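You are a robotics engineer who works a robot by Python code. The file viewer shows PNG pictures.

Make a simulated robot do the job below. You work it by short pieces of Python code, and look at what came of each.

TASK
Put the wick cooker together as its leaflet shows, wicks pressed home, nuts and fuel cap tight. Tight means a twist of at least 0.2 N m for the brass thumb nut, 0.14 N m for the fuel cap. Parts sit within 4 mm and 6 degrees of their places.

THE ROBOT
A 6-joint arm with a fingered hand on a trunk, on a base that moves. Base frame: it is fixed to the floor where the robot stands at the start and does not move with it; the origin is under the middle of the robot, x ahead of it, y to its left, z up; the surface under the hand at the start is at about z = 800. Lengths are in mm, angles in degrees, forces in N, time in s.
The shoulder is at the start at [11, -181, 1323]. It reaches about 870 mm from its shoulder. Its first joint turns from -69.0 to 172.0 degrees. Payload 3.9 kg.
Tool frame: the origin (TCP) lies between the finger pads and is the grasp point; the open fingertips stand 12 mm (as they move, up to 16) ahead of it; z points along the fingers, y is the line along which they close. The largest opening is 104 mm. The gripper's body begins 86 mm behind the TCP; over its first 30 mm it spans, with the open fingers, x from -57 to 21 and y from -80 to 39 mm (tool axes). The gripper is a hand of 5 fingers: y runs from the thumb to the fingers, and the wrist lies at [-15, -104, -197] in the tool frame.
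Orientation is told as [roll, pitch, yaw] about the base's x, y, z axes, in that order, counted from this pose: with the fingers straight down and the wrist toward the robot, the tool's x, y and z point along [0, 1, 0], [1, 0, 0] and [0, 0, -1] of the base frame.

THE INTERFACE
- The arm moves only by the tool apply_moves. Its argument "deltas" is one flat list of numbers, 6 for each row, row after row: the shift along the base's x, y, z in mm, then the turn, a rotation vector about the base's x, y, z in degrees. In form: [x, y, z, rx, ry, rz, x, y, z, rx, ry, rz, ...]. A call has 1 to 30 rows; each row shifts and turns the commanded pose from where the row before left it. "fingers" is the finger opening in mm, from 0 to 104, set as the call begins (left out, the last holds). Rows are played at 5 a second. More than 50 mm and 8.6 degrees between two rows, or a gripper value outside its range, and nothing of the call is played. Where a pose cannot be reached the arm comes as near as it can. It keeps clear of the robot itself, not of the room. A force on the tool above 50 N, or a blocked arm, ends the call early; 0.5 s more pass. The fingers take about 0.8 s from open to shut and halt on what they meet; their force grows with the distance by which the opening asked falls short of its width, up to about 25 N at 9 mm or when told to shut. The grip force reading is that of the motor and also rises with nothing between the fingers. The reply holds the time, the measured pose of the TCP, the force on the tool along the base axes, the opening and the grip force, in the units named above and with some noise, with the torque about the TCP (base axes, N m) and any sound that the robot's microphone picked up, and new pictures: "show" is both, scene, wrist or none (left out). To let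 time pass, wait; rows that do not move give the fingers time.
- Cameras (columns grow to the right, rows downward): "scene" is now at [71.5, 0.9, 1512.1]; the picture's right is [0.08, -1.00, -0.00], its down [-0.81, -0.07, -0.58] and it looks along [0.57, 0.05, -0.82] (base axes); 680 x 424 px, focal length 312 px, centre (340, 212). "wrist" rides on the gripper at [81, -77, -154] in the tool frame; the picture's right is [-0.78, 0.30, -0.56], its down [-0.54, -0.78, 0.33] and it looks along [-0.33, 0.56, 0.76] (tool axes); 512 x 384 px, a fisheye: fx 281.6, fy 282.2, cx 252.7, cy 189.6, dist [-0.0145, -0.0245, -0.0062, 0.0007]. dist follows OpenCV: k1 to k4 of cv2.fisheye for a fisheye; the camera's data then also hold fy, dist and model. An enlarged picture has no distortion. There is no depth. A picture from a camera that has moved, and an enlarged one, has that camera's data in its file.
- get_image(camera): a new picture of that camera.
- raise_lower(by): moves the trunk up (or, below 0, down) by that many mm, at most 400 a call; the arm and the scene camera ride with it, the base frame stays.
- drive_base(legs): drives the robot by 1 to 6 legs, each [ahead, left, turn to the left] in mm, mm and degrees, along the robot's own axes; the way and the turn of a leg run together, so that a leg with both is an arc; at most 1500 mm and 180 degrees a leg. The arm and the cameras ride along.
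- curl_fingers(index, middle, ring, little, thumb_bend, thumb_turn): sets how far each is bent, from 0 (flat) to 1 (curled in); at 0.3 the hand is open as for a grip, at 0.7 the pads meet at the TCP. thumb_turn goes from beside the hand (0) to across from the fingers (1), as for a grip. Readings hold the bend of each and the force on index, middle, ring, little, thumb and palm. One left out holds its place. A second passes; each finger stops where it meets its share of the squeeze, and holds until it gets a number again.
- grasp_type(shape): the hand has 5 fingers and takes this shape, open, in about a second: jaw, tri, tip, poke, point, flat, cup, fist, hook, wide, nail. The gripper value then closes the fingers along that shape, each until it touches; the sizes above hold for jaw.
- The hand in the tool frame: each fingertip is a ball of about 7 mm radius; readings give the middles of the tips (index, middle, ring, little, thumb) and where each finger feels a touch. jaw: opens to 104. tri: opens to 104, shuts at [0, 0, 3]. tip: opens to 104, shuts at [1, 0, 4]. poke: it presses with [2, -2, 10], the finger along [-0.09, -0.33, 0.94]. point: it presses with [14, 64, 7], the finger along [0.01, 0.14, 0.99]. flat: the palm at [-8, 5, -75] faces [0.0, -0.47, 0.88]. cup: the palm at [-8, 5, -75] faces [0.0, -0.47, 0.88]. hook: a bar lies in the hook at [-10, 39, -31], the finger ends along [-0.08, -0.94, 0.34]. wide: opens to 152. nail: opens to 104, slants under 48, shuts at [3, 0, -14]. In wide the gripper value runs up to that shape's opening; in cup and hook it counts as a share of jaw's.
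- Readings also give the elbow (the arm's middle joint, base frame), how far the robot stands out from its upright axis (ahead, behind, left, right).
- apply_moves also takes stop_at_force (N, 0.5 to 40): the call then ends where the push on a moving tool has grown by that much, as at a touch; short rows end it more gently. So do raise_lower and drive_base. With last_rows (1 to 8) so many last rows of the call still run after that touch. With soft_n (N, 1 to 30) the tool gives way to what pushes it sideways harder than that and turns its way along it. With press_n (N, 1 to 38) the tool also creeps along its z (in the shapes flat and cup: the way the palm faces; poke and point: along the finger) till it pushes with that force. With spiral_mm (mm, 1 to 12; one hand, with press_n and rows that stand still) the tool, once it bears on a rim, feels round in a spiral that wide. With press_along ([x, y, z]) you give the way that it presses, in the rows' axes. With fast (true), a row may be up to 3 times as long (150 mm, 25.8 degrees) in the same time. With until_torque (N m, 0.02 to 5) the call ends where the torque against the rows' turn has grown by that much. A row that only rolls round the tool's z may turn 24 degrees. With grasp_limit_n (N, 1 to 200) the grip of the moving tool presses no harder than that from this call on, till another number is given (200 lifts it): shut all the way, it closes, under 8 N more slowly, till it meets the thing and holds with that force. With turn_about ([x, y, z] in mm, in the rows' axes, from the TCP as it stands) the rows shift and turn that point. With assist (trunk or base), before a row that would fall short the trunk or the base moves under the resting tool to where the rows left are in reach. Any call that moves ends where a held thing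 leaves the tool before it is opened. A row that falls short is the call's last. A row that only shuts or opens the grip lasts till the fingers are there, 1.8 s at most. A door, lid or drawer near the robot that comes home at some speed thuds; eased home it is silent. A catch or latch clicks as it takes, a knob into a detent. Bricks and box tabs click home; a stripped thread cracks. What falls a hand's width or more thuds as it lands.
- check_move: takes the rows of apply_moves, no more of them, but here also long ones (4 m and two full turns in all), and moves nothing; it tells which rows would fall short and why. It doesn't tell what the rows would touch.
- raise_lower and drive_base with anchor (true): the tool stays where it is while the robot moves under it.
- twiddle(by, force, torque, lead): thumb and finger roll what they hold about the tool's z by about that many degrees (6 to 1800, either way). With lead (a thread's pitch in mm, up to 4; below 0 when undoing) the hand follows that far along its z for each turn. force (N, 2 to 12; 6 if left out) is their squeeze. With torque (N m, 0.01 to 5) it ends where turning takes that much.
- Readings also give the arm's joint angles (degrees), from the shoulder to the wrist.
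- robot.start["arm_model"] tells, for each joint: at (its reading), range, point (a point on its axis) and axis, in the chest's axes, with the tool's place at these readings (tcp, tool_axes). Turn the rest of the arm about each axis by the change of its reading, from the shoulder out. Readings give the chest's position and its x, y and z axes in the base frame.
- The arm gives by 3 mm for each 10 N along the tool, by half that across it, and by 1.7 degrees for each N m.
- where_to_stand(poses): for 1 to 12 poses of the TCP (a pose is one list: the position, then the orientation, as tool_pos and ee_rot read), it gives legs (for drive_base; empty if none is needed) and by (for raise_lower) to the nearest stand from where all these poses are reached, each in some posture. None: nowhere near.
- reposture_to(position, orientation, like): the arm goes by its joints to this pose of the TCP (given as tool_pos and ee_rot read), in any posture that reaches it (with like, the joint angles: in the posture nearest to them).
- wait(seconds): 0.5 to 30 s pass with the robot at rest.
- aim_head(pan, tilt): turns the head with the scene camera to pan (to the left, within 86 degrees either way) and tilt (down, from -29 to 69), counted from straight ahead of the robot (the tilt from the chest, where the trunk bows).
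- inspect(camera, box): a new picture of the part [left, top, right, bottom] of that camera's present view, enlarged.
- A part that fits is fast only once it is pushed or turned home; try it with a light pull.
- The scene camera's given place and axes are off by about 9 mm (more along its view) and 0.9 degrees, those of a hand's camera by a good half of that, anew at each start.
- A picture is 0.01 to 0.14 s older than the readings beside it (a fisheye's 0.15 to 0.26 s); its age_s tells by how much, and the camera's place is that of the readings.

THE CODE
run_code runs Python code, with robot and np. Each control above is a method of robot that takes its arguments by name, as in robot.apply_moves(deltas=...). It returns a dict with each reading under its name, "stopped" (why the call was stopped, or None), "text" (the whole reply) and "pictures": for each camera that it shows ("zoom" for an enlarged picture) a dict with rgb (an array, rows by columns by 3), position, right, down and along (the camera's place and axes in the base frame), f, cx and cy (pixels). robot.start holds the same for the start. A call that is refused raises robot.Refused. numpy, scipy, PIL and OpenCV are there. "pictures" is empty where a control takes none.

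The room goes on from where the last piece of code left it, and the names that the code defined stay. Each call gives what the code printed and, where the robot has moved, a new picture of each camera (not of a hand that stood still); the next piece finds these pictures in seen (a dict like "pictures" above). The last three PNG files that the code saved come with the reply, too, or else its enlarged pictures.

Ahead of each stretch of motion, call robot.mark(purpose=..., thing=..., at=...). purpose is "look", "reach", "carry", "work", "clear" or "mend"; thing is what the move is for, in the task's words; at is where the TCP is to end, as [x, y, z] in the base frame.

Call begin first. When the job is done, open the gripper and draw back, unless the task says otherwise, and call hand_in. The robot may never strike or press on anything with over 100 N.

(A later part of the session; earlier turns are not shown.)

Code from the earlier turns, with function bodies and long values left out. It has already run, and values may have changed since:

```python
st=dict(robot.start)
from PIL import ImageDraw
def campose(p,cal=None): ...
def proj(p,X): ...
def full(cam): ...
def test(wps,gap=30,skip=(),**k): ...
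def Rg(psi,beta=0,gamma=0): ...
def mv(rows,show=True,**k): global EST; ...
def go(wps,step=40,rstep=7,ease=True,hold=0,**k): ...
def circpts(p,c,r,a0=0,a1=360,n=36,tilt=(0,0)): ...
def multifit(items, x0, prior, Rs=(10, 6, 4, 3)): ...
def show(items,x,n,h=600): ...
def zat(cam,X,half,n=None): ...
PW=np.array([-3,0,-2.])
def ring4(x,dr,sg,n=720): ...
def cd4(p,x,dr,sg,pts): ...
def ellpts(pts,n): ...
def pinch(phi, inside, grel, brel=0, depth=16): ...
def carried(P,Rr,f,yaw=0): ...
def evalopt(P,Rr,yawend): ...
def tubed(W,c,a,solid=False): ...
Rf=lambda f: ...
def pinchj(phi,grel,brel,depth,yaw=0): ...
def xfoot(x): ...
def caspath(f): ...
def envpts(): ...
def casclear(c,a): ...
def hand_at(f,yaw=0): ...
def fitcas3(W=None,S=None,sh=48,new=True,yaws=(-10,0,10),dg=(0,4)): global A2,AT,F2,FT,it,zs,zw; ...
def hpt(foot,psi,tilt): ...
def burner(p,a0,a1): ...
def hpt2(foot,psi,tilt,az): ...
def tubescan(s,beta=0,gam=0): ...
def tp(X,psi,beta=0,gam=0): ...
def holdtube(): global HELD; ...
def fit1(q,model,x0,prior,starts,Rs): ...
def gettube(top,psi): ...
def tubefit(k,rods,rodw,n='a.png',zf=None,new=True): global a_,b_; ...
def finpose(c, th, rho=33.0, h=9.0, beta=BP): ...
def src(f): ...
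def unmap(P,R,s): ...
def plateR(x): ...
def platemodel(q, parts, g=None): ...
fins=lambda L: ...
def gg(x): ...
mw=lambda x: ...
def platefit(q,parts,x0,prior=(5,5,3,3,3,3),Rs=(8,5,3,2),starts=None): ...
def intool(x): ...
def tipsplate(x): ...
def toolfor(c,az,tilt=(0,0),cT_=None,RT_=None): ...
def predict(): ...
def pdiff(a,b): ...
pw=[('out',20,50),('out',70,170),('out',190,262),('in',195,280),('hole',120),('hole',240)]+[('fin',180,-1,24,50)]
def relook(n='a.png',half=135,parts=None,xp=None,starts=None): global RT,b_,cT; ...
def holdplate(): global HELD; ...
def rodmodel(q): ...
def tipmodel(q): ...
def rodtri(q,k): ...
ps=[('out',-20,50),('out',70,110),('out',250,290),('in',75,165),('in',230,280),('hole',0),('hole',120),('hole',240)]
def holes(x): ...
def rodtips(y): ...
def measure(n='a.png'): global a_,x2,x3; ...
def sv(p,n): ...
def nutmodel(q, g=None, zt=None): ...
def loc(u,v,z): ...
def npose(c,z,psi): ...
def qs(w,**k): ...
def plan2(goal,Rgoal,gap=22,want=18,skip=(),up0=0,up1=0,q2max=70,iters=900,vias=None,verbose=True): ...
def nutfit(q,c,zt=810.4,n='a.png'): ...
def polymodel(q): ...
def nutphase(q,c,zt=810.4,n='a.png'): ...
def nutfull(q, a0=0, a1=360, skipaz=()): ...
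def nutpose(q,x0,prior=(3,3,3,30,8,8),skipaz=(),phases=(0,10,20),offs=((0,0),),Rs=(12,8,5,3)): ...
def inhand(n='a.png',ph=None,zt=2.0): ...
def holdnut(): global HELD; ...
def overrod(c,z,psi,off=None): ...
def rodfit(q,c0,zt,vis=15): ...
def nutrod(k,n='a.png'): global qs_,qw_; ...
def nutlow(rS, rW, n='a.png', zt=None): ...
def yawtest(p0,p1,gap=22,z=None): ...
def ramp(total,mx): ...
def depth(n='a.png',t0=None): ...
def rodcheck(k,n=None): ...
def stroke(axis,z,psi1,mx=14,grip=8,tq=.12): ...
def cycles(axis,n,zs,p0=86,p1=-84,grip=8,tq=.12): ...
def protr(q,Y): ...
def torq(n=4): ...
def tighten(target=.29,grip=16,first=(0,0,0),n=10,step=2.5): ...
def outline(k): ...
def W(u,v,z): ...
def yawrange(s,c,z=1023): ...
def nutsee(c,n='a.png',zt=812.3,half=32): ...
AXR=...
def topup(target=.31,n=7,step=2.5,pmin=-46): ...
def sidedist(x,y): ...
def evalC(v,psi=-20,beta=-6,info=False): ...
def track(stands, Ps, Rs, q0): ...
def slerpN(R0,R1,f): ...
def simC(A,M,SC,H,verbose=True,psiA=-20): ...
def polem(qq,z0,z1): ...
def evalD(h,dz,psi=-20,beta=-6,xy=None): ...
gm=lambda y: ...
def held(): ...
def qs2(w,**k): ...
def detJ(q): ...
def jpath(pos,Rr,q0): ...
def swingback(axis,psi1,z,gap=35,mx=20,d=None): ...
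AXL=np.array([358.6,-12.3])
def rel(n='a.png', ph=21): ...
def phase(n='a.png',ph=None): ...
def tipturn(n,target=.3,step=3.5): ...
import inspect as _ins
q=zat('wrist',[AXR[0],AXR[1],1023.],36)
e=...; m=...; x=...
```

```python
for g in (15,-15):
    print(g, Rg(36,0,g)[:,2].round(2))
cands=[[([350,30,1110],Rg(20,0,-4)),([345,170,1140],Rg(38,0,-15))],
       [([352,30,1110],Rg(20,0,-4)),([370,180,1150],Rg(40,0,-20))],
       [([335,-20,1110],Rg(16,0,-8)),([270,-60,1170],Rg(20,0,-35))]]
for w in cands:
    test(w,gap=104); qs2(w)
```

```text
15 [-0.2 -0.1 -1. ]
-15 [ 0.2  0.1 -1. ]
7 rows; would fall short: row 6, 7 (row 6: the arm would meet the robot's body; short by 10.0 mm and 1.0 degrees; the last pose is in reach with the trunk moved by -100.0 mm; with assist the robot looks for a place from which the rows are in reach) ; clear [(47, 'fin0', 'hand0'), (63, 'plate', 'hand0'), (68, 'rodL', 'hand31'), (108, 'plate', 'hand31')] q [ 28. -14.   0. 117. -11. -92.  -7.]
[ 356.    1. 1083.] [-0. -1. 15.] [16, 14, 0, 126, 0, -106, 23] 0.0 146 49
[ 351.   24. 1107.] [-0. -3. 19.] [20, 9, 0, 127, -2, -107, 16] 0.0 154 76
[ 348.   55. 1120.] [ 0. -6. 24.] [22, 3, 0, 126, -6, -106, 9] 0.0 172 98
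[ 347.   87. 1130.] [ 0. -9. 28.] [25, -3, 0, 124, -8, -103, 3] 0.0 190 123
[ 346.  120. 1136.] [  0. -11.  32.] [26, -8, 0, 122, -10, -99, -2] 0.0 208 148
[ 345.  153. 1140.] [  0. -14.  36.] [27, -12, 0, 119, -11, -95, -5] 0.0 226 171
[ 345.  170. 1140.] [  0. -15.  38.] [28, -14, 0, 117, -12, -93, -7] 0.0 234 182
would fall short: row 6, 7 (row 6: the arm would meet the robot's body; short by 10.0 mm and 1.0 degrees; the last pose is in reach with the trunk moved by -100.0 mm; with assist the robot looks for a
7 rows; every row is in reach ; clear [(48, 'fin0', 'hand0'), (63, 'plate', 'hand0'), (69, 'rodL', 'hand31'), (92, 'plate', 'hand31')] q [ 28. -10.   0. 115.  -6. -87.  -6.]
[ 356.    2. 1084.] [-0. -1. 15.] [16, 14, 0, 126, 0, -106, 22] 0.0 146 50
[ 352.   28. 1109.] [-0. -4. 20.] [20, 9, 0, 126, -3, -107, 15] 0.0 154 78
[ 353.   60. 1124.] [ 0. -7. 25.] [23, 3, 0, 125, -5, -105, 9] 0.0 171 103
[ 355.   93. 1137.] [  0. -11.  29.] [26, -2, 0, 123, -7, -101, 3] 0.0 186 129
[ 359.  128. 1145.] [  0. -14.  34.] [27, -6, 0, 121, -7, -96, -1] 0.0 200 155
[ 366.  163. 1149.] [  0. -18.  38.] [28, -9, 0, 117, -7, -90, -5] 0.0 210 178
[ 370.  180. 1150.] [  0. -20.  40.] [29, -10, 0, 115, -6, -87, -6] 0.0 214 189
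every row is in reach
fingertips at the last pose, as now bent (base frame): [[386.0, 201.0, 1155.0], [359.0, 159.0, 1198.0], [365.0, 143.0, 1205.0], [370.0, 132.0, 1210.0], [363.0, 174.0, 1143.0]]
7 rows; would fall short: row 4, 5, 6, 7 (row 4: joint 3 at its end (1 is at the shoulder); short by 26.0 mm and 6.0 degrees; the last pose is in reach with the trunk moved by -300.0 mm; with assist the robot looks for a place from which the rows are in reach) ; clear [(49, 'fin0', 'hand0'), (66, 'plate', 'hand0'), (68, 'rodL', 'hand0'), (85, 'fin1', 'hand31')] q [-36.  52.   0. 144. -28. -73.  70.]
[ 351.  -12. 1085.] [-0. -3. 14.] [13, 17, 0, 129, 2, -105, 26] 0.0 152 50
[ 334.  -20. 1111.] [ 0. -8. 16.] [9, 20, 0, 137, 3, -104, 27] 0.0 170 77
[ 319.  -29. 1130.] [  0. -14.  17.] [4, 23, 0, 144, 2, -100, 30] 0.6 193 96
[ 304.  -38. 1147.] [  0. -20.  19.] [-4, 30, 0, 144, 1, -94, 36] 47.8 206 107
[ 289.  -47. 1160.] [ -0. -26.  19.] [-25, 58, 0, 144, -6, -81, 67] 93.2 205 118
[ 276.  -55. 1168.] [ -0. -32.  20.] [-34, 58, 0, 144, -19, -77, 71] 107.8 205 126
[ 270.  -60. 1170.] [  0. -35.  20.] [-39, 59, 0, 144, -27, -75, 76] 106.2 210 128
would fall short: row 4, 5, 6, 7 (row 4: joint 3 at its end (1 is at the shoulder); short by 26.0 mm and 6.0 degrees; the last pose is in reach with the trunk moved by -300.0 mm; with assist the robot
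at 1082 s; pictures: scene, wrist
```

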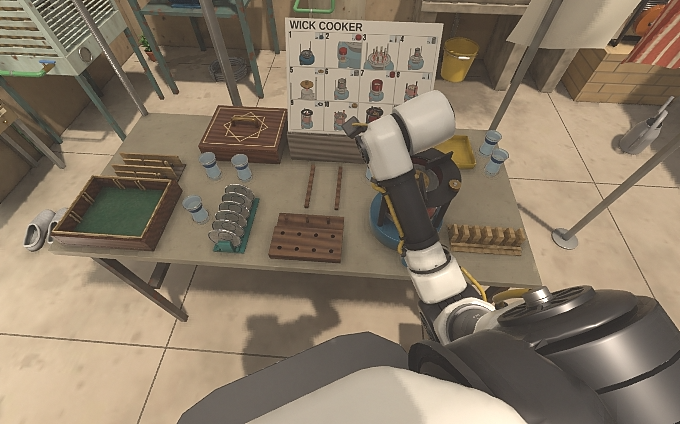

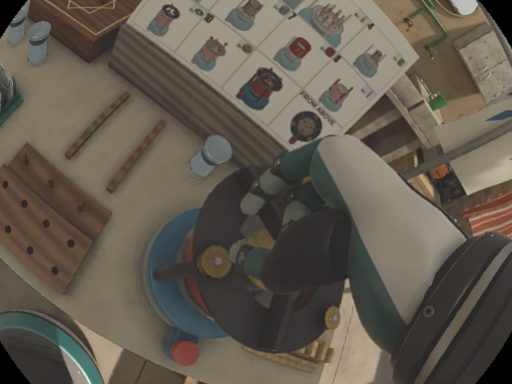

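```python
robot.mark(purpose='clear',thing='wick cooker',at=[370,180,1150])
r=go(cands[1],fingers=104)
print(st['text'])
```

```text
t 1084.5 pos [368.6, 181.7, 1149.6] rot [0.0, -20.1, 40.0] F [0.0, -0.4, -0.1] M [0.01, 0.01, -0.02] gap 103.9 ff [0.0, 0.0, 0.0, 0.0, 0.1, 0.0]  
clock: 1084.5
tool_pos: [368.6, 181.7, 1149.6]
ee_rot: [0.0, -20.1, 40.0]
wrist_force: [0.0, -0.4, -0.1]
moment: [0.01, 0.01, -0.02]
finger_gap: 103.9
gripper_force: 0.0
shape: tip
bend: [0.3, 0.93, 0.95, 0.96, 0.33, 0.97]
finger forces: [0.0, 0.0, 0.0, 0.0, 0.1, 0.0]
fingertips: [[-0.4, 58.0, 1.9], [-9.6, -2.9, -47.8], [-24.6, -7.3, -55.4], [-37.0, -7.6, -62.3], [-0.3, -58.4, 1.7]]
joint angles: [28.7, -11.5, 0.0, 115.4, -7.2, -86.9, -7.1]
elbow: [34.5, 9.3, 1079.2]
joints allow a turn about the tool's z of: [0.0, -80.0]
trunk travel left (down, up): [-454.0, 3.0]
robot x, y, heading: [-186.0, -13.1, 36.6]
stands out: [626.0, 311.0, 294.0, 284.0]
chest position: [-207.0, -29.3, 1350.9]
chest axes: [[0.8043, 0.5943, -0.0011], [-0.5943, 0.8043, 0.0016], [0.0019, -0.0007, 1.0]]
head pan, tilt: [-22.1, 53.9]
stops so far: 2
at 1085 s; pictures: scene, wrist
```

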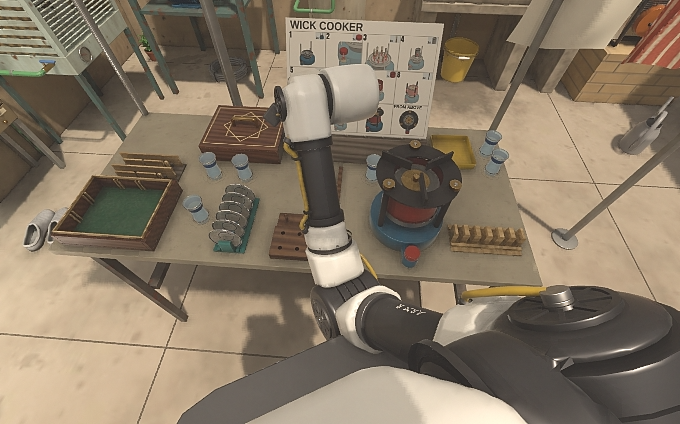

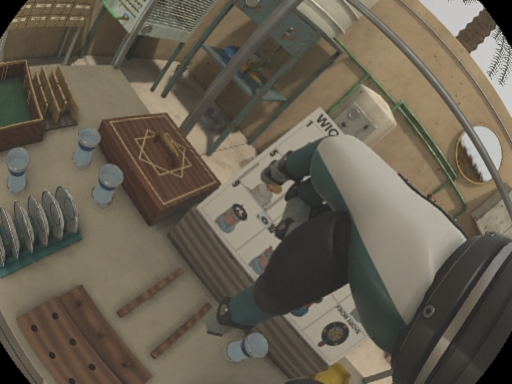

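```python
from PIL import Image
a=robot.inspect(camera='scene',box=[350,130,490,280])['pictures']['zoom']
b=robot.inspect(camera='scene',box=[372,135,468,215])['pictures']['zoom']
c=robot.inspect(camera='scene',box=[355,95,435,140])['pictures']['zoom']
for q_,n in((a,'a.png'),(b,'b.png'),(c,'c.png')):
    im=Image.fromarray(np.asarray(q_['rgb']).astype('uint8'));s=1000/max(im.size);im.resize((int(im.size[0]*s),int(im.size[1]*s)),Image.LANCZOS).save(n)
print(robot.start['pictures'].keys())
```

```text
dict_keys(['scene', 'wrist'])
at 1085 s; pictures: a.png, b.png, c.png
```

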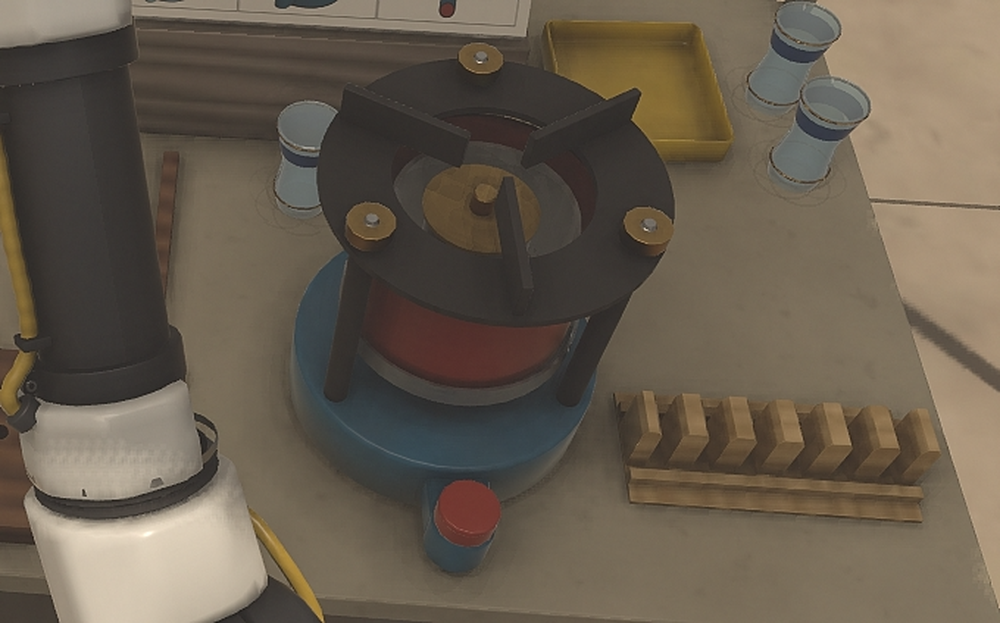

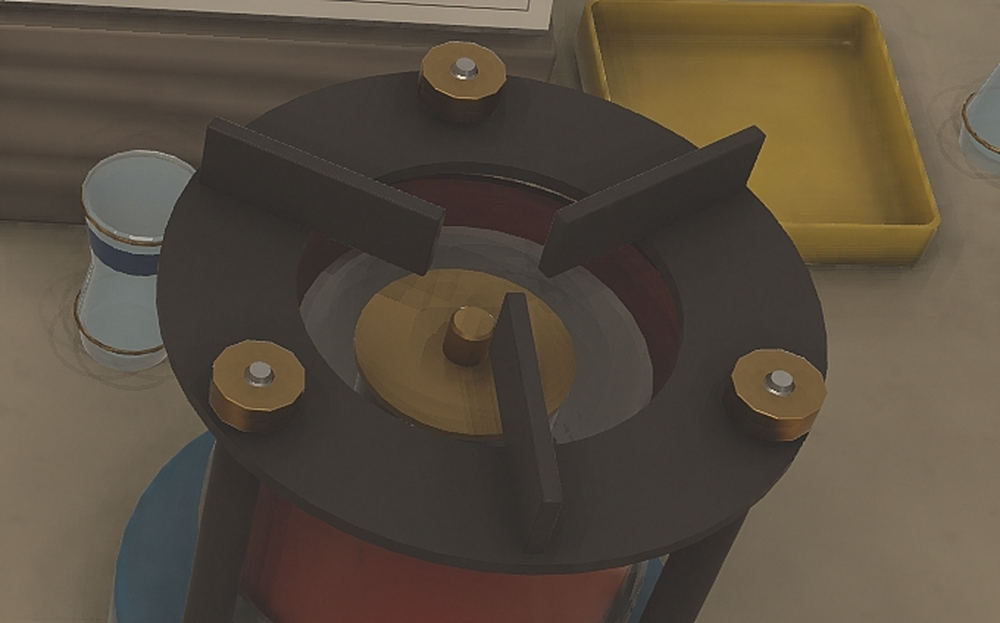

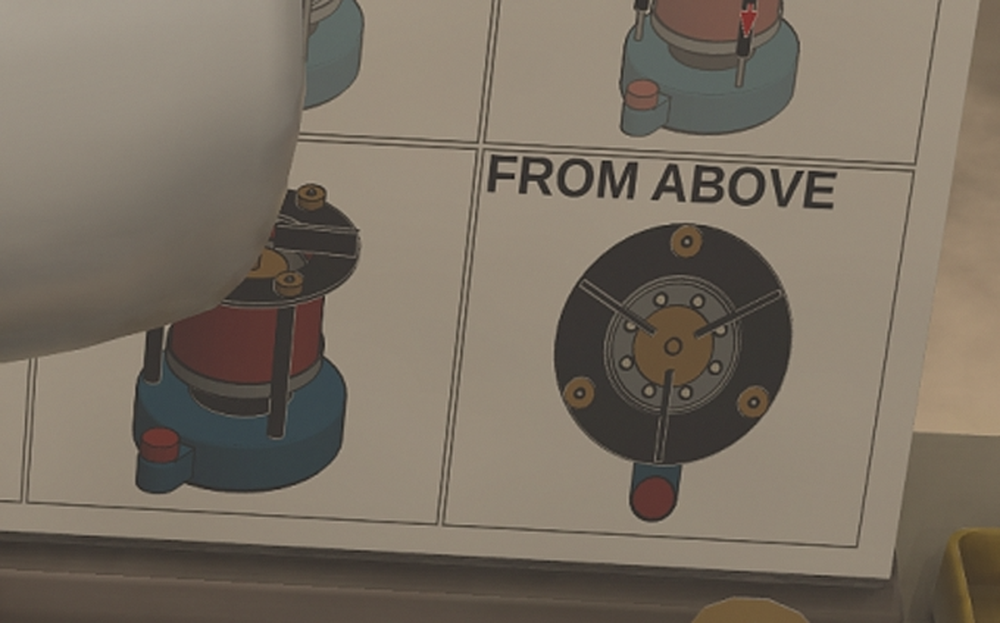

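```python
import glob,re,os
N_=[]
for c_ in ([497,-59],[385.3,-161.4],[352.4,-15]):
    q=zat('scene',[*c_,1023.],14)
    x,e,m=nutpose(q,[*c_,1023.2,0,0,0],prior=(10,10,.05,30,.1,.1),phases=(0,15),offs=((0,0),(5,0),(-5,0),(0,5),(0,-5)),Rs=(24,16,10,6,3))
    N_.append(x[:3]);print(x.round(1),round(e,2))
N_=np.array(N_);cN=N_.mean(0);print('centre',cN.round(1),'radii',np.linalg.norm(N_-cN,axis=1).round(1))
q=zat('scene',[cN[0],cN[1],985.],28)
items=[(q,lambda _:circpts(q,[cN[0],cN[1],988.],34)),(q,lambda _:circpts(q,[cN[0],cN[1],1002.],6,n=16)),(q,lambda _:circpts(q,[cN[0],cN[1],986.4],55.3,n=60)),(q,lambda _:circpts(q,[cN[0],cN[1],1011.],58.1,n=60))]
show(items,0,'a.png',800)
```

```text
[ 493.6  -57.8 1023.2    8.6   -0.    -0. ] 0.34
[ 384.  -159.  1023.2   16.1    0.    -0. ] 0.45
[ 350.9  -13.5 1023.2    8.3   -0.     0. ] 0.34
centre [ 409.5  -76.8 1023.2] radii [86.2 86.1 86.2]
at 1085 s; pictures: a.png
```

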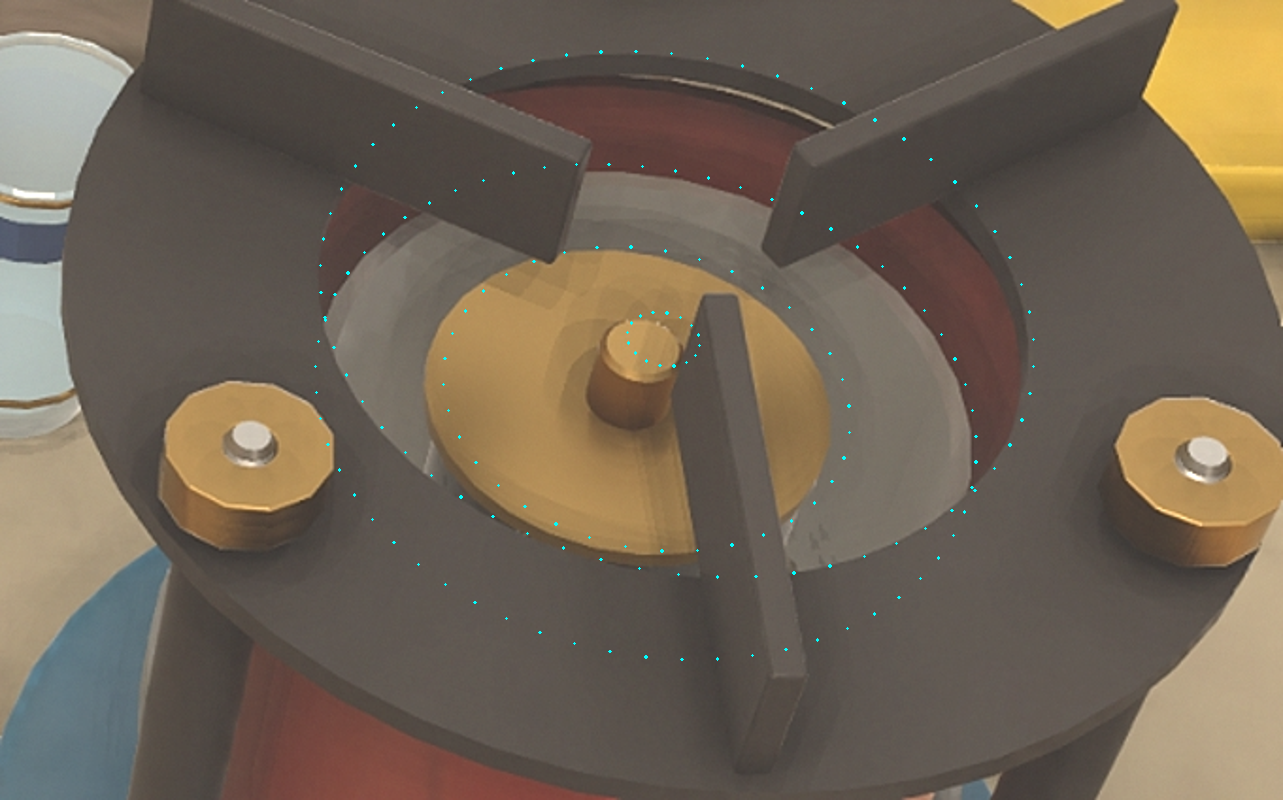

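```python
def fin_meas(save='a.png'):
    N_=[]
    for c_ in ([493.6,-57.8],[384,-159],[350.9,-13.5]):
        q=zat('scene',[*c_,1023.],14)
        x,e,m=nutpose(q,[*c_,1023.2,10,0,0],prior=(10,10,.05,30,.1,.1),phases=(0,),offs=((0,0),),Rs=(10,6,3));N_.append(x[:3])
    cN=np.mean(N_,0)
    q=zat('scene',[cN[0],cN[1],985.],28)
    md=lambda x:tuple(np.concatenate(z) for z in zip(*[circpts(q,[x[0],x[1],x[2]],x[3],a,b,n) for a,b,n in((-105,-45,10),(-20,5,5),(40,175,22))]))
    xd,ed=multifit([(q,md)],[cN[0],cN[1]+3,988,34.3],(5,5,.05,1),(14,8,5,3))
    mk=lambda x:circpts(q,[x[0],x[1],x[2]],x[3],-40,250,18)
    xk,ek=multifit([(q,mk)],[cN[0],cN[1]+3,1002,6],(5,5,.05,1),(12,8,5,3))
    mo=lambda x:tuple(np.concatenate(z) for z in zip(*[circpts(q,[x[0],x[1],x[2]],x[3],a,b,n) for a,b,n in((-105,-48,10),(-20,3,5),(35,65,6))]))
    xo,eo=multifit([(q,mo)],[cN[0],cN[1],986.4,55.3],(5,5,.05,.2),(14,8,5,3))
    mp=lambda x:tuple(np.concatenate(z) for z in zip(*[circpts(q,[x[0],x[1],x[2]],x[3],a,b,n) for a,b,n in((-165,-50,18),(-25,15,8),(60,165,18))]))
    xp,ep=multifit([(q,mp)],[cN[0],cN[1],1011,58.1],(5,5,.05,.5),(10,8,5,3))
    show([(q,lambda _:md(xd)),(q,lambda _:mk(xk)),(q,lambda _:mo(xo)),(q,lambda _:mp(xp))],0,save,800)
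    for n,x,e in(('disc',xd,ed),('knob',xk,ek),('outer',xo,eo),('plate hole',xp,ep)): print(n,(x[:2]-cN[:2]).round(2),round(np.linalg.norm(x[:2]-cN[:2]),2),x[2:].round(1),round(e,2))
    print('centre',cN.round(2));return cN
for i in range(2): cN=fin_meas()
o,Rc=campose(full('scene'));print(o,(cN-o)/np.linalg.norm(cN-o))
```

```text
disc [-1.4  3. ] 3.37 [988.   33.9] 0.07
knob [-2.4  3.1] 3.96 [1002.    6.] 0.17
outer [-1.5  0.5] 1.57 [986.4  55. ] 0.36
plate hole [-0.4  0.7] 0.8 [1011.    57.8] 0.34
centre [ 409.5  -76.8 1023.2]
disc [-1.5  3. ] 3.37 [988.   33.9] 0.3
knob [-2.4  3.1] 3.94 [1002.    6.] 0.13
outer [-1.9  0.5] 1.95 [986.4  55.2] 0.34
plate hole [-0.4  0.7] 0.78 [1011.    57.8] 0.31
centre [ 409.5  -76.8 1023.2]
[-120.   -12.7 1553.7] [ 0.7 -0.1 -0.7]
at 1085 s; pictures: a.png
```

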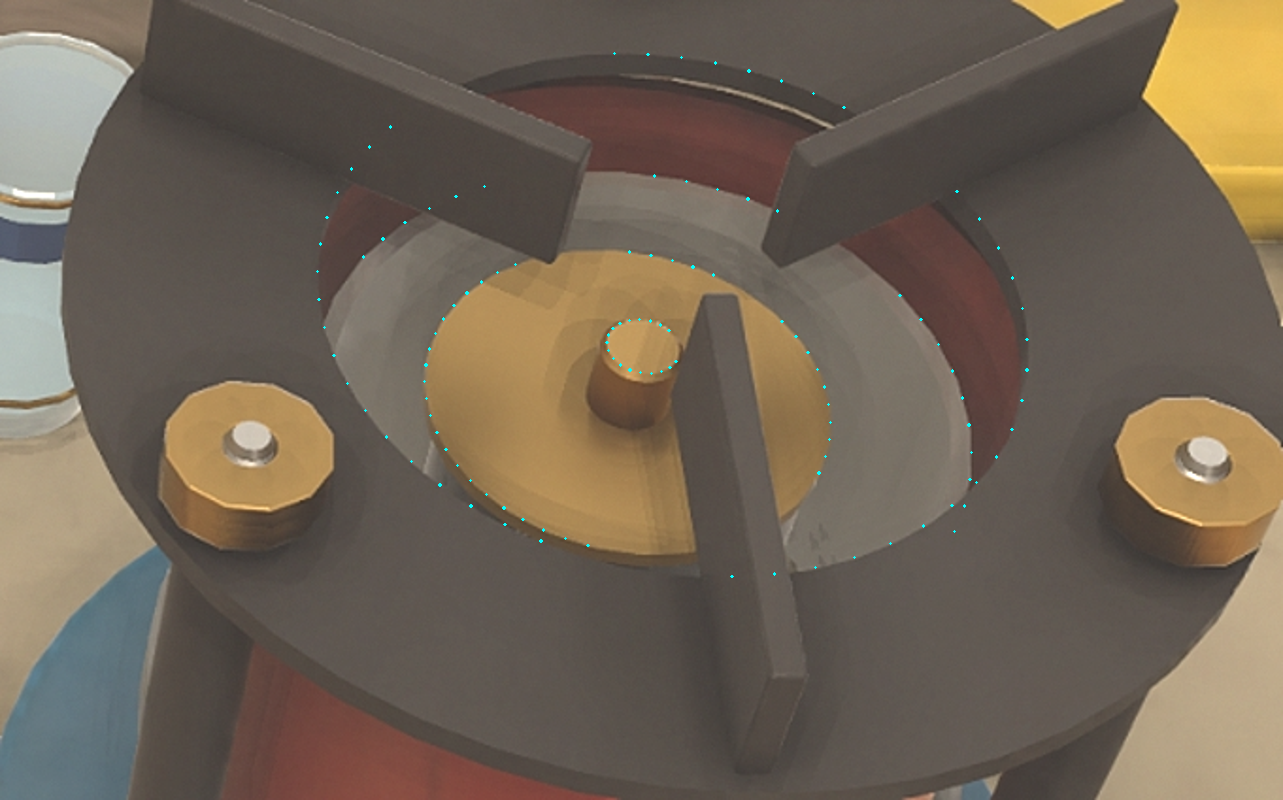

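```python
fs=sorted(glob.glob('[0-9]*_*.png'),key=lambda s:int(s.split('_')[0]))
print(len(fs),fs[-30:])
im=Image.open([f for f in fs if 'wrist' in f][-1]);print(im.size,im.info)
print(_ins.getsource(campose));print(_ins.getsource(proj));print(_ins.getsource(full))
```

```text
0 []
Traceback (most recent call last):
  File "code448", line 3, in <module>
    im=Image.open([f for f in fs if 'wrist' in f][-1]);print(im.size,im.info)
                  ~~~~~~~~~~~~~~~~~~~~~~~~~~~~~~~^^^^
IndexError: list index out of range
at 1085 s; pictures: none, as the robot has not moved
```

```python
print(os.getcwd(),sorted(os.listdir('.'))[:40])
def ispic(v): return isinstance(v,dict) and 'rgb' in v and 'position' in v
for k,v in list(globals().items()):
    L=[]
    if ispic(v): L=[(k,v)]
    elif isinstance(v,(list,tuple)) and len(v)<60: L=[(f'{k}[{i}]',u) for i,u in enumerate(v) if ispic(u)]
    elif isinstance(v,dict) and len(v)<60: L=[(f'{k}[{i}]',u) for i,u in v.items() if ispic(u)]
    for n,p in L: print(n,np.round(p['position']),np.round(p['along'],2),round(p['f']),p['rgb'].shape[:2])
```

```text
/workdir/runs/start0 ['.link', '.mark', '.new', '.shown', 'a.png', 'b.png', 'c.png', 'now.json', 'pics', 'printed.txt']
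seen[scene] [-112.    2. 1542.] [ 0.6  0.1 -0.8] 312 (424, 680)
seen[wrist] [ 219.  164. 1268.] [ 0.8  0.2 -0.5] 282 (384, 512)
v [ -52.  -26. 1502.] [ 0.6 -0.  -0.8] 2203 (424, 680)
W0 [ 364. -321. 1222.] [ 0.6 -0.3 -0.8] 282 (384, 512)
q [-112.    2. 1542.] [ 0.6  0.1 -0.8] 2360 (424, 680)
pz [ 364. -321. 1222.] [ 0.6 -0.3 -0.8] 896 (384, 512)
b [-112.    2. 1542.] [ 0.6  0.1 -0.8] 1652 (424, 680)
c [-112.    2. 1542.] [ 0.6  0.1 -0.8] 2650 (424, 680)
c2 [ -48.  186. 1542.] [ 0.6 -0.1 -0.8] 4988 (424, 680)
a [-112.    2. 1542.] [ 0.6  0.1 -0.8] 881 (424, 680)
L [-192.   14. 1513.] [ 0.6  0.1 -0.8] 1180 (424, 680)
Zw [ 426. -346.  997.] [ 0.7  0.3 -0.7] 474 (512, 512)
Zs [ -12.   -3. 1513.] [ 0.6 -0.  -0.8] 1652 (424, 680)
pf [ 173. -117. 1017.] [ 0.6  0.3 -0.8] 1910 (512, 512)
pg [ 173. -117. 1017.] [ 0.6  0.3 -0.8] 1910 (512, 512)
pt [  82.  -77. -154.] [-0.3  0.6  0.8] 1347 (512, 512)
Zd [ 418.  -78. 1219.] [ 0.6  0.3 -0.7] 239 (512, 512)
ps_ [-193.   16. 1513.] [ 0.6  0.1 -0.8] 1322 (424, 680)
B_ [-192.   15. 1513.] [ 0.6  0.1 -0.8] 2986 (424, 680)
a_ [ -49.  184. 1542.] [ 0.6 -0.1 -0.8] 1317 (424, 680)
pw2 [ 189.  -89. 1111.] [ 0.5  0.6 -0.6] 773 (512, 512)
ps2 [-193.   15. 1513.] [ 0.6  0.1 -0.8] 1555 (424, 680)
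Z0 [371. 318. 978.] [ 0.5  0.4 -0.8] 1218 (512, 512)
Zq [ -32.   47. 1513.] [ 0.6  0.  -0.8] 1462 (424, 680)
Za [ -33.   47. 1513.] [ 0.6  0.  -0.8] 4076 (424, 680)
Zb [ 423.   18. 1239.] [ 0.6  0.1 -0.8] 1046 (512, 512)
Zg [-191.   15. 1513.] [ 0.6  0.1 -0.8] 1836 (424, 680)
Zl [ 356. -235. 1044.] [ 0.3  0.7 -0.6] 605 (512, 512)
Zs2 [ -32.   46. 1513.] [ 0.6  0.  -0.8] 2203 (424, 680)
Z1 [370. 320. 993.] [ 0.5  0.4 -0.8] 1218 (512, 512)
Wd [ 418.  -78. 1219.] [ 0.6  0.3 -0.7] 239 (512, 512)
Z2 [ 270.  212. 1233.] [ 0.3  0.6 -0.8] 1218 (512, 512)
Zs0 [ -14.   -1. 1513.] [ 0.6 -0.  -0.8] 2203 (424, 680)
Zc [ -11.   -3. 1513.] [ 0.6 -0.  -0.8] 2203 (424, 680)
zs [-155.  257. 1542.] [ 0.6 -0.1 -0.8] 2986 (424, 680)
zw [ 245.   -6. 1301.] [ 0.6  0.1 -0.8] 1375 (512, 512)
zc [ -12.   -3. 1513.] [ 0.6 -0.  -0.8] 1737 (424, 680)
q3 [ 790. -164. 1084.] [ 0.4 -0.6 -0.7] 1910 (512, 512)
ims[0] [ 393.  120. 1039.] [ 0.6  0.3 -0.8] 1910 (512, 512)
ims[1] [ 393.  120. 1039.] [ 0.6  0.3 -0.8] 1910 (512, 512)
ims[2] [ 393.  120. 1039.] [ 0.6  0.3 -0.8] 1910 (512, 512)
zs2 [-126.  226. 1513.] [ 0.5 -0.3 -0.8] 1944 (424, 680)
zw2 [ 186.  -65. 1242.] [ 0.9 -0.  -0.4] 243 (512, 512)
zs3 [-126.  226. 1513.] [ 0.5 -0.3 -0.8] 1836 (424, 680)
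w3 [ 186.  -65. 1242.] [ 0.9 -0.  -0.4] 282 (384, 512)
zw3 [ 186.  -65. 1242.] [ 0.9 -0.  -0.4] 244 (512, 512)
b_ [ 337. -159. 1182.] [ 0.6  0.4 -0.7] 304 (512, 512)
sp [-155.  258. 1542.] [ 0.6 -0.1 -0.8] 2203 (424, 680)
wp [ 247.    4. 1213.] [ 0.6  0.1 -0.8] 1015 (512, 512)
c1 [ 393.  120. 1039.] [ 0.6  0.3 -0.8] 1910 (512, 512)
n1s [ -49.  184. 1542.] [ 0.6 -0.1 -0.8] 4988 (424, 680)
n2w [ 337. -159. 1182.] [ 0.6  0.4 -0.7] 1910 (512, 512)
n1w [ 337. -159. 1182.] [ 0.6  0.4 -0.7] 282 (384, 512)
n3s [ -49.  184. 1542.] [ 0.6 -0.1 -0.8] 4988 (424, 680)
q_ [-112.    2. 1542.] [ 0.6  0.1 -0.8] 2650 (424, 680)
qs_ [-111.   -1. 1542.] [ 0.6  0.1 -0.8] 4710 (424, 680)
qw_ [ 301. -120. 1210.] [ 0.1  0.7 -0.7] 1594 (512, 512)
pw_ [ 356.  -52. 1177.] [ 0.3 -0.6 -0.8] 282 (384, 512)
at 1085 s; pictures: none, as the robot has not moved
```

```python
fs=sorted(glob.glob('pics/*.png'),key=lambda s:int(re.findall(r'\d+',os.path.basename(s))[0]))
print(len(fs),fs[-12:])
im=Image.open([f for f in fs if 'wrist' in f][-1]);print(im.size,im.info)
im=Image.open([f for f in fs if 'zoom' in f][-1]);print(im.size,im.info)
```

```text
1679 ['pics/2123_zoom.png', 'pics/2124_scene.png', 'pics/2125_zoom.png', 'pics/2126_scene.png', 'pics/2127_zoom.png', 'pics/2128_scene.png', 'pics/2129_zoom.png', 'pics/2130_scene.png', 'pics/2131_zoom.png', 'pics/2132_scene.png', 'pics/2133_zoom.png', 'pics/2134_scene.png']
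(512, 384) {}
(680, 424) {}
at 1085 s; pictures: none, as the robot has not moved
```

```python
allf=os.listdir('pics');print({os.path.splitext(f)[1] for f in allf},[f for f in allf if not f.endswith('.png')][-6:])
wf=[f for f in fs if 'wrist' in f];print(len(wf))
sel=[];last=None
for f in wf[::-1]:
    a_=np.asarray(Image.open(f).convert('L').resize((64,48)),float);a_=(a_-a_.mean())/a_.std()
    if last is None or np.abs(a_-last).mean()>.42: sel.append(f);last=a_
    if len(sel)>=48: break
sheet=Image.new('RGB',(8*256,6*192))
for i,f in enumerate(sel):
    im=Image.open(f).convert('RGB').resize((256,192));im=Image.fromarray(np.clip(np.asarray(im)*1.4,0,255).astype('uint8'));ImageDraw.Draw(im).text((4,4),os.path.basename(f)[:4],fill=(255,255,0));sheet.paste(im,(i%8*256,i//8*192))
sheet.save('a.png')
```

```text
{'.png', '.json'} ['905_wrist.json', '877_scene.json', '1526_wrist.json', '1980_wrist.json', '238_wrist.json', '793_scene.json']
540
at 1085 s; pictures: none, as the robot has not moved
```

View /workdir/runs/start0/a.png

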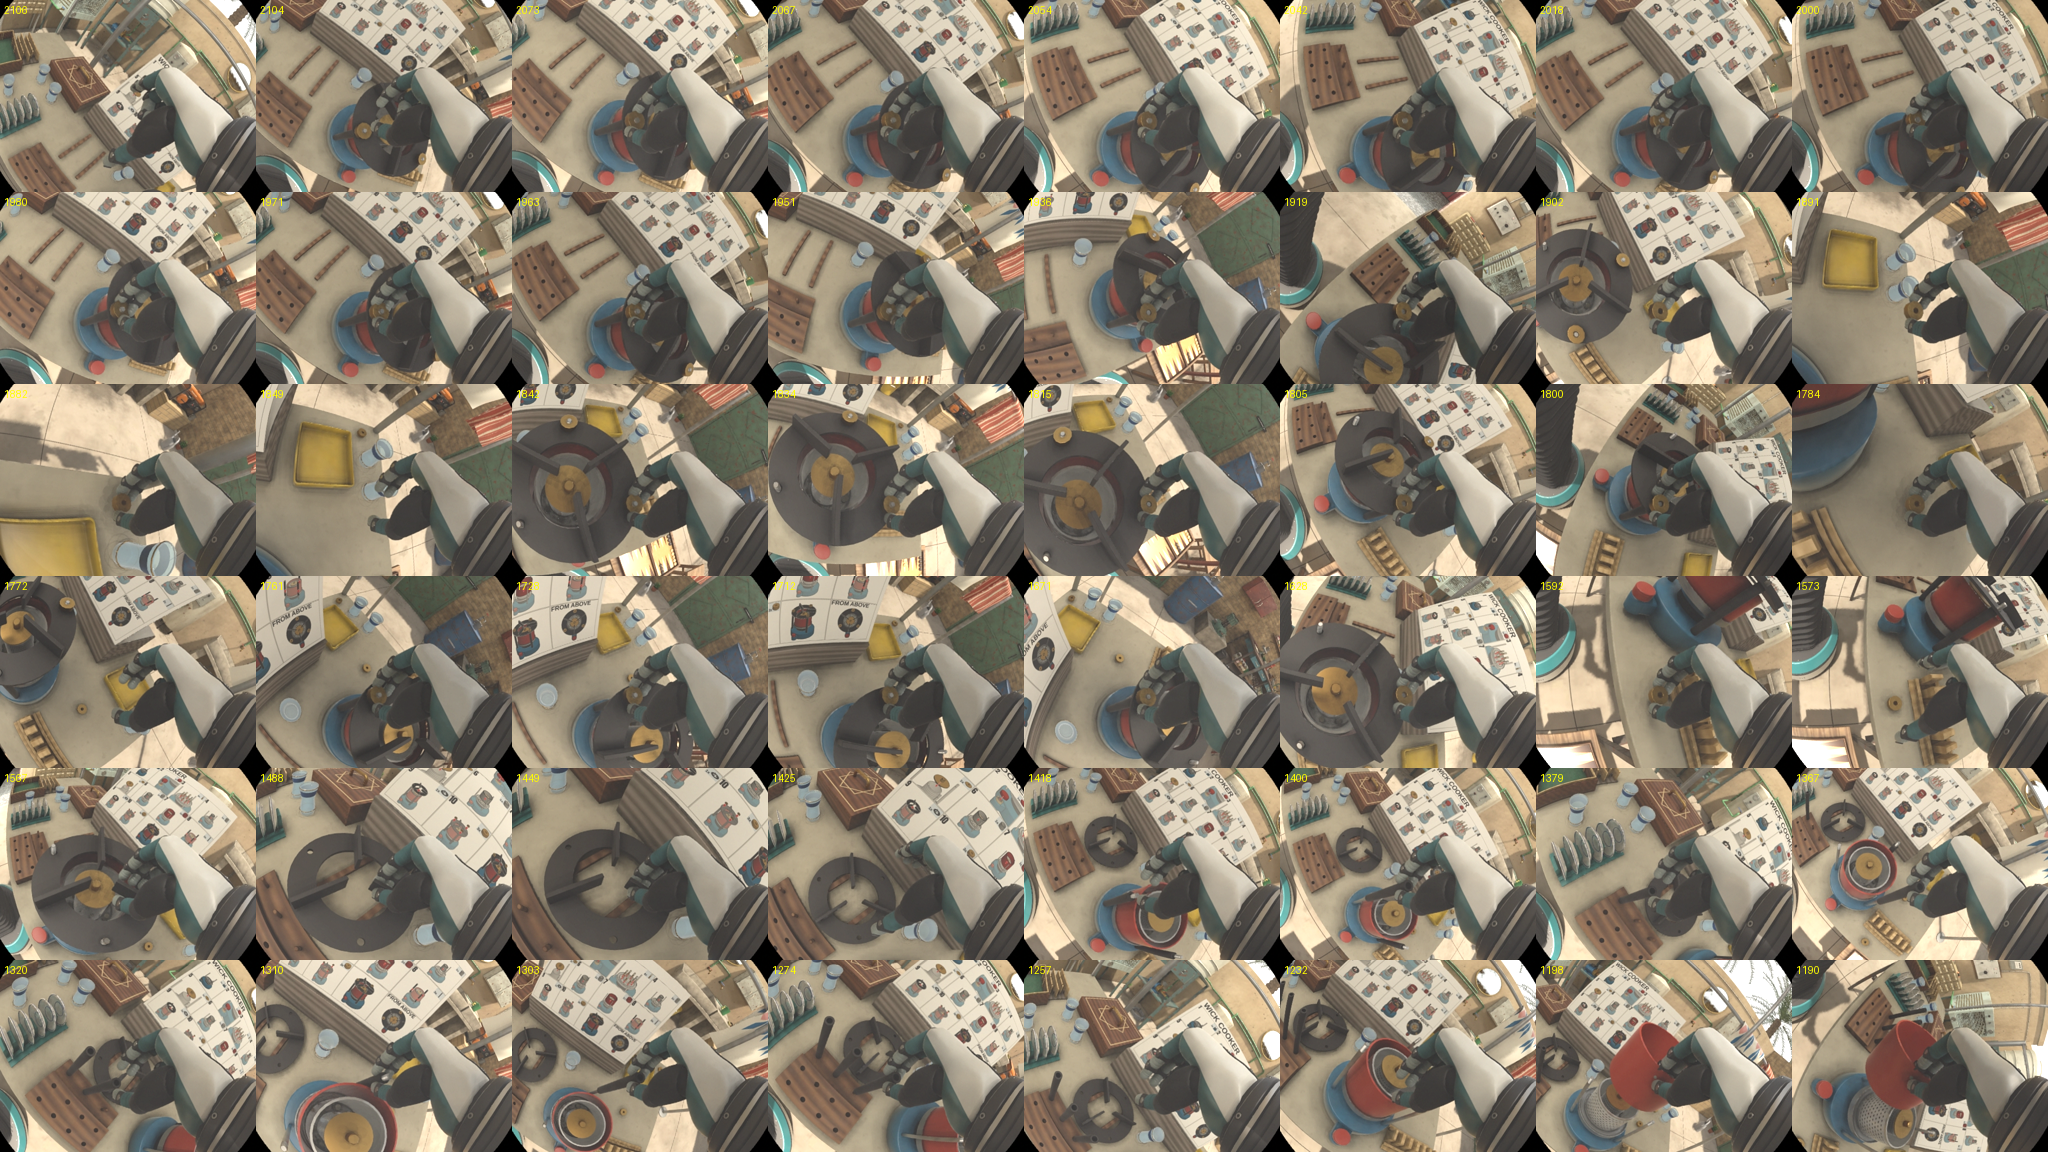

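```python
import json
def loadpic(n,cam='wrist',kind=None):
    b=f'pics/{n}_{kind or cam}';d=json.load(open(b+'.json'));d['rgb']=np.asarray(Image.open(b+'.png').convert('RGB'));d['cam']=cam;return d
print({k:v for k,v in loadpic(1842).items() if k!='rgb'})
VW=[1842,1834,1815,1902,1919,1638,1805,1712]
PW={n:loadpic(n) for n in VW}
ims_=[]
for n in VW:
    p=PW[n];o,_=campose(p);print(n,o.round())
    im=Image.fromarray(np.clip(p['rgb']*1.5,0,255).astype('uint8')).resize((1536,1152),Image.BICUBIC);dr=ImageDraw.Draw(im)
    for c_,r_ in(([414.1,-78.5,1011],100.3),([414.1,-78.5,1011],58.1),([413.5,-74.6,988],34),([413.5,-74.6,1002],6)):
        for u,v in (circpts(p,c_,r_,n=36)[0]+.5)*3-.5: dr.ellipse([u-2,v-2,u+2,v+2],fill=(0,255,255))
    u,v=(proj(p,[414,-78,1000])+.5)*3;ims_.append(im.crop((u-375,v-375,u+375,v+375)).resize((500,500)))
sheet=Image.new('RGB',(2000,1000))
for i,im in enumerate(ims_): sheet.paste(im,(i%4*500,i//4*500))
sheet.save('b.png')
```

```text
{'position': [356.0, -51.8, 1176.8], 'right': [-0.1366, -0.8206, 0.555], 'down': [-0.9373, -0.0741, -0.3405], 'along': [0.3206, -0.5667, -0.759], 'f': 281.6, 'cx': 252.7, 'cy': 189.6, 'fy': 282.2, 'dist': [-0.0145, -0.0245, -0.0062, 0.0007], 'model': 'fisheye', 'age_s': 0.241, 'cam': 'wrist'}
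Traceback (most recent call last):
  File "code452", line 6, in <module>
    PW={n:loadpic(n) for n in VW}
          ~~~~~~~^^^
  File "code452", line 3, in loadpic
    b=f'pics/{n}_{kind or cam}';d=json.load(open(b+'.json'));d['rgb']=np.asarray(Image.open(b+'.png').convert('RGB'));d['cam']=cam;return d
                                            ~~~~^^^^^^^^^^^
FileNotFoundError: [Errno 2] No such file or directory: 'pics/1638_wrist.json'
at 1085 s; pictures: none, as the robot has not moved
```

View /workdir/runs/start0/b.png

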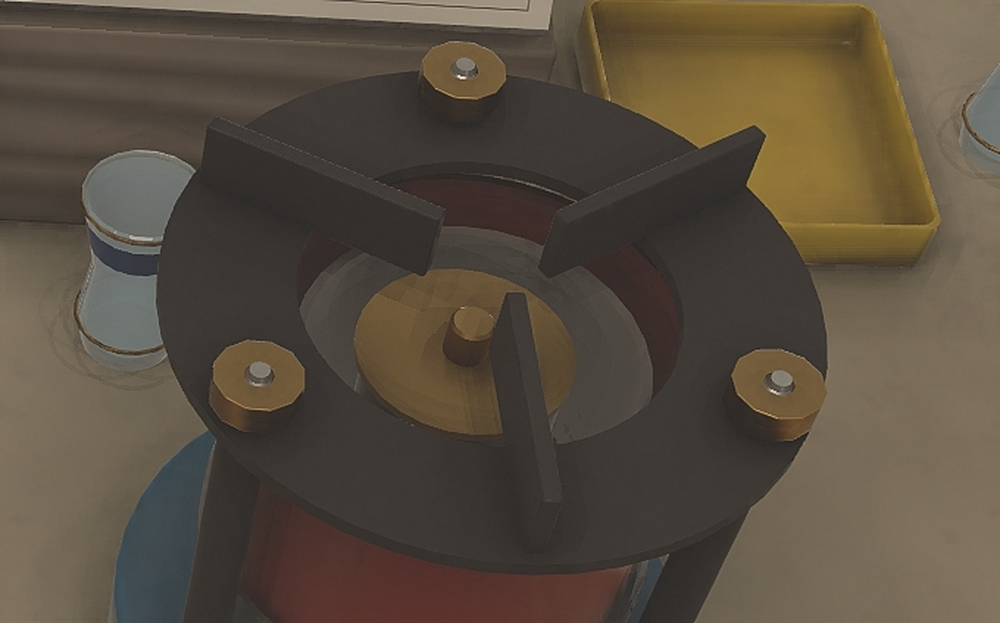

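```python
nums=[int(os.path.basename(f).split('_')[0]) for f in sel];print(nums)
VW=[nums[i] for i in (18,19,20,14,13,29,21,27)]
PW={n:loadpic(n) for n in VW}
ims_=[]
for n in VW:
    p=PW[n];o,_=campose(p);print(n,o.round())
    im=Image.fromarray(np.clip(p['rgb']*1.5,0,255).astype('uint8')).resize((1536,1152),Image.BICUBIC);dr=ImageDraw.Draw(im)
    for c_,r_ in(([414.1,-78.5,1011],100.3),([414.1,-78.5,1011],58.1),([413.5,-74.6,988],34),([413.5,-74.6,1002],6)):
        for u,v in (circpts(p,c_,r_,n=36)[0]+.5)*3-.5: dr.ellipse([u-2,v-2,u+2,v+2],fill=(0,255,255))
    u,v=(proj(p,[414,-78,1000])+.5)*3;ims_.append(im.crop((u-500,v-500,u+500,v+500)).resize((500,500),Image.LANCZOS))
sheet=Image.new('RGB',(2000,1000))
for i,im in enumerate(ims_): sheet.paste(im,(i%4*500,i//4*500))
sheet.save('b.png')
```

```text
[2106, 2104, 2073, 2067, 2054, 2042, 2018, 2000, 1980, 1971, 1963, 1951, 1936, 1919, 1902, 1891, 1882, 1849, 1842, 1834, 1815, 1805, 1800, 1784, 1772, 1761, 1728, 1712, 1671, 1628, 1592, 1573, 1567, 1488, 1449, 1425, 1418, 1400, 1379, 1367, 1320, 1310, 1303, 1274, 1257, 1232, 1198, 1190]
1842 [ 356.  -53. 1178.]
1834 [ 323.  -69. 1179.]
1815 [ 384.  -49. 1181.]
1902 [ 373. -149. 1231.]
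1919 [ 303. -120. 1177.]
1628 [ 404. -125. 1182.]
1805 [ 275. -159. 1186.]
1712 [ 473.   43. 1179.]
at 1085 s; pictures: b.png
```

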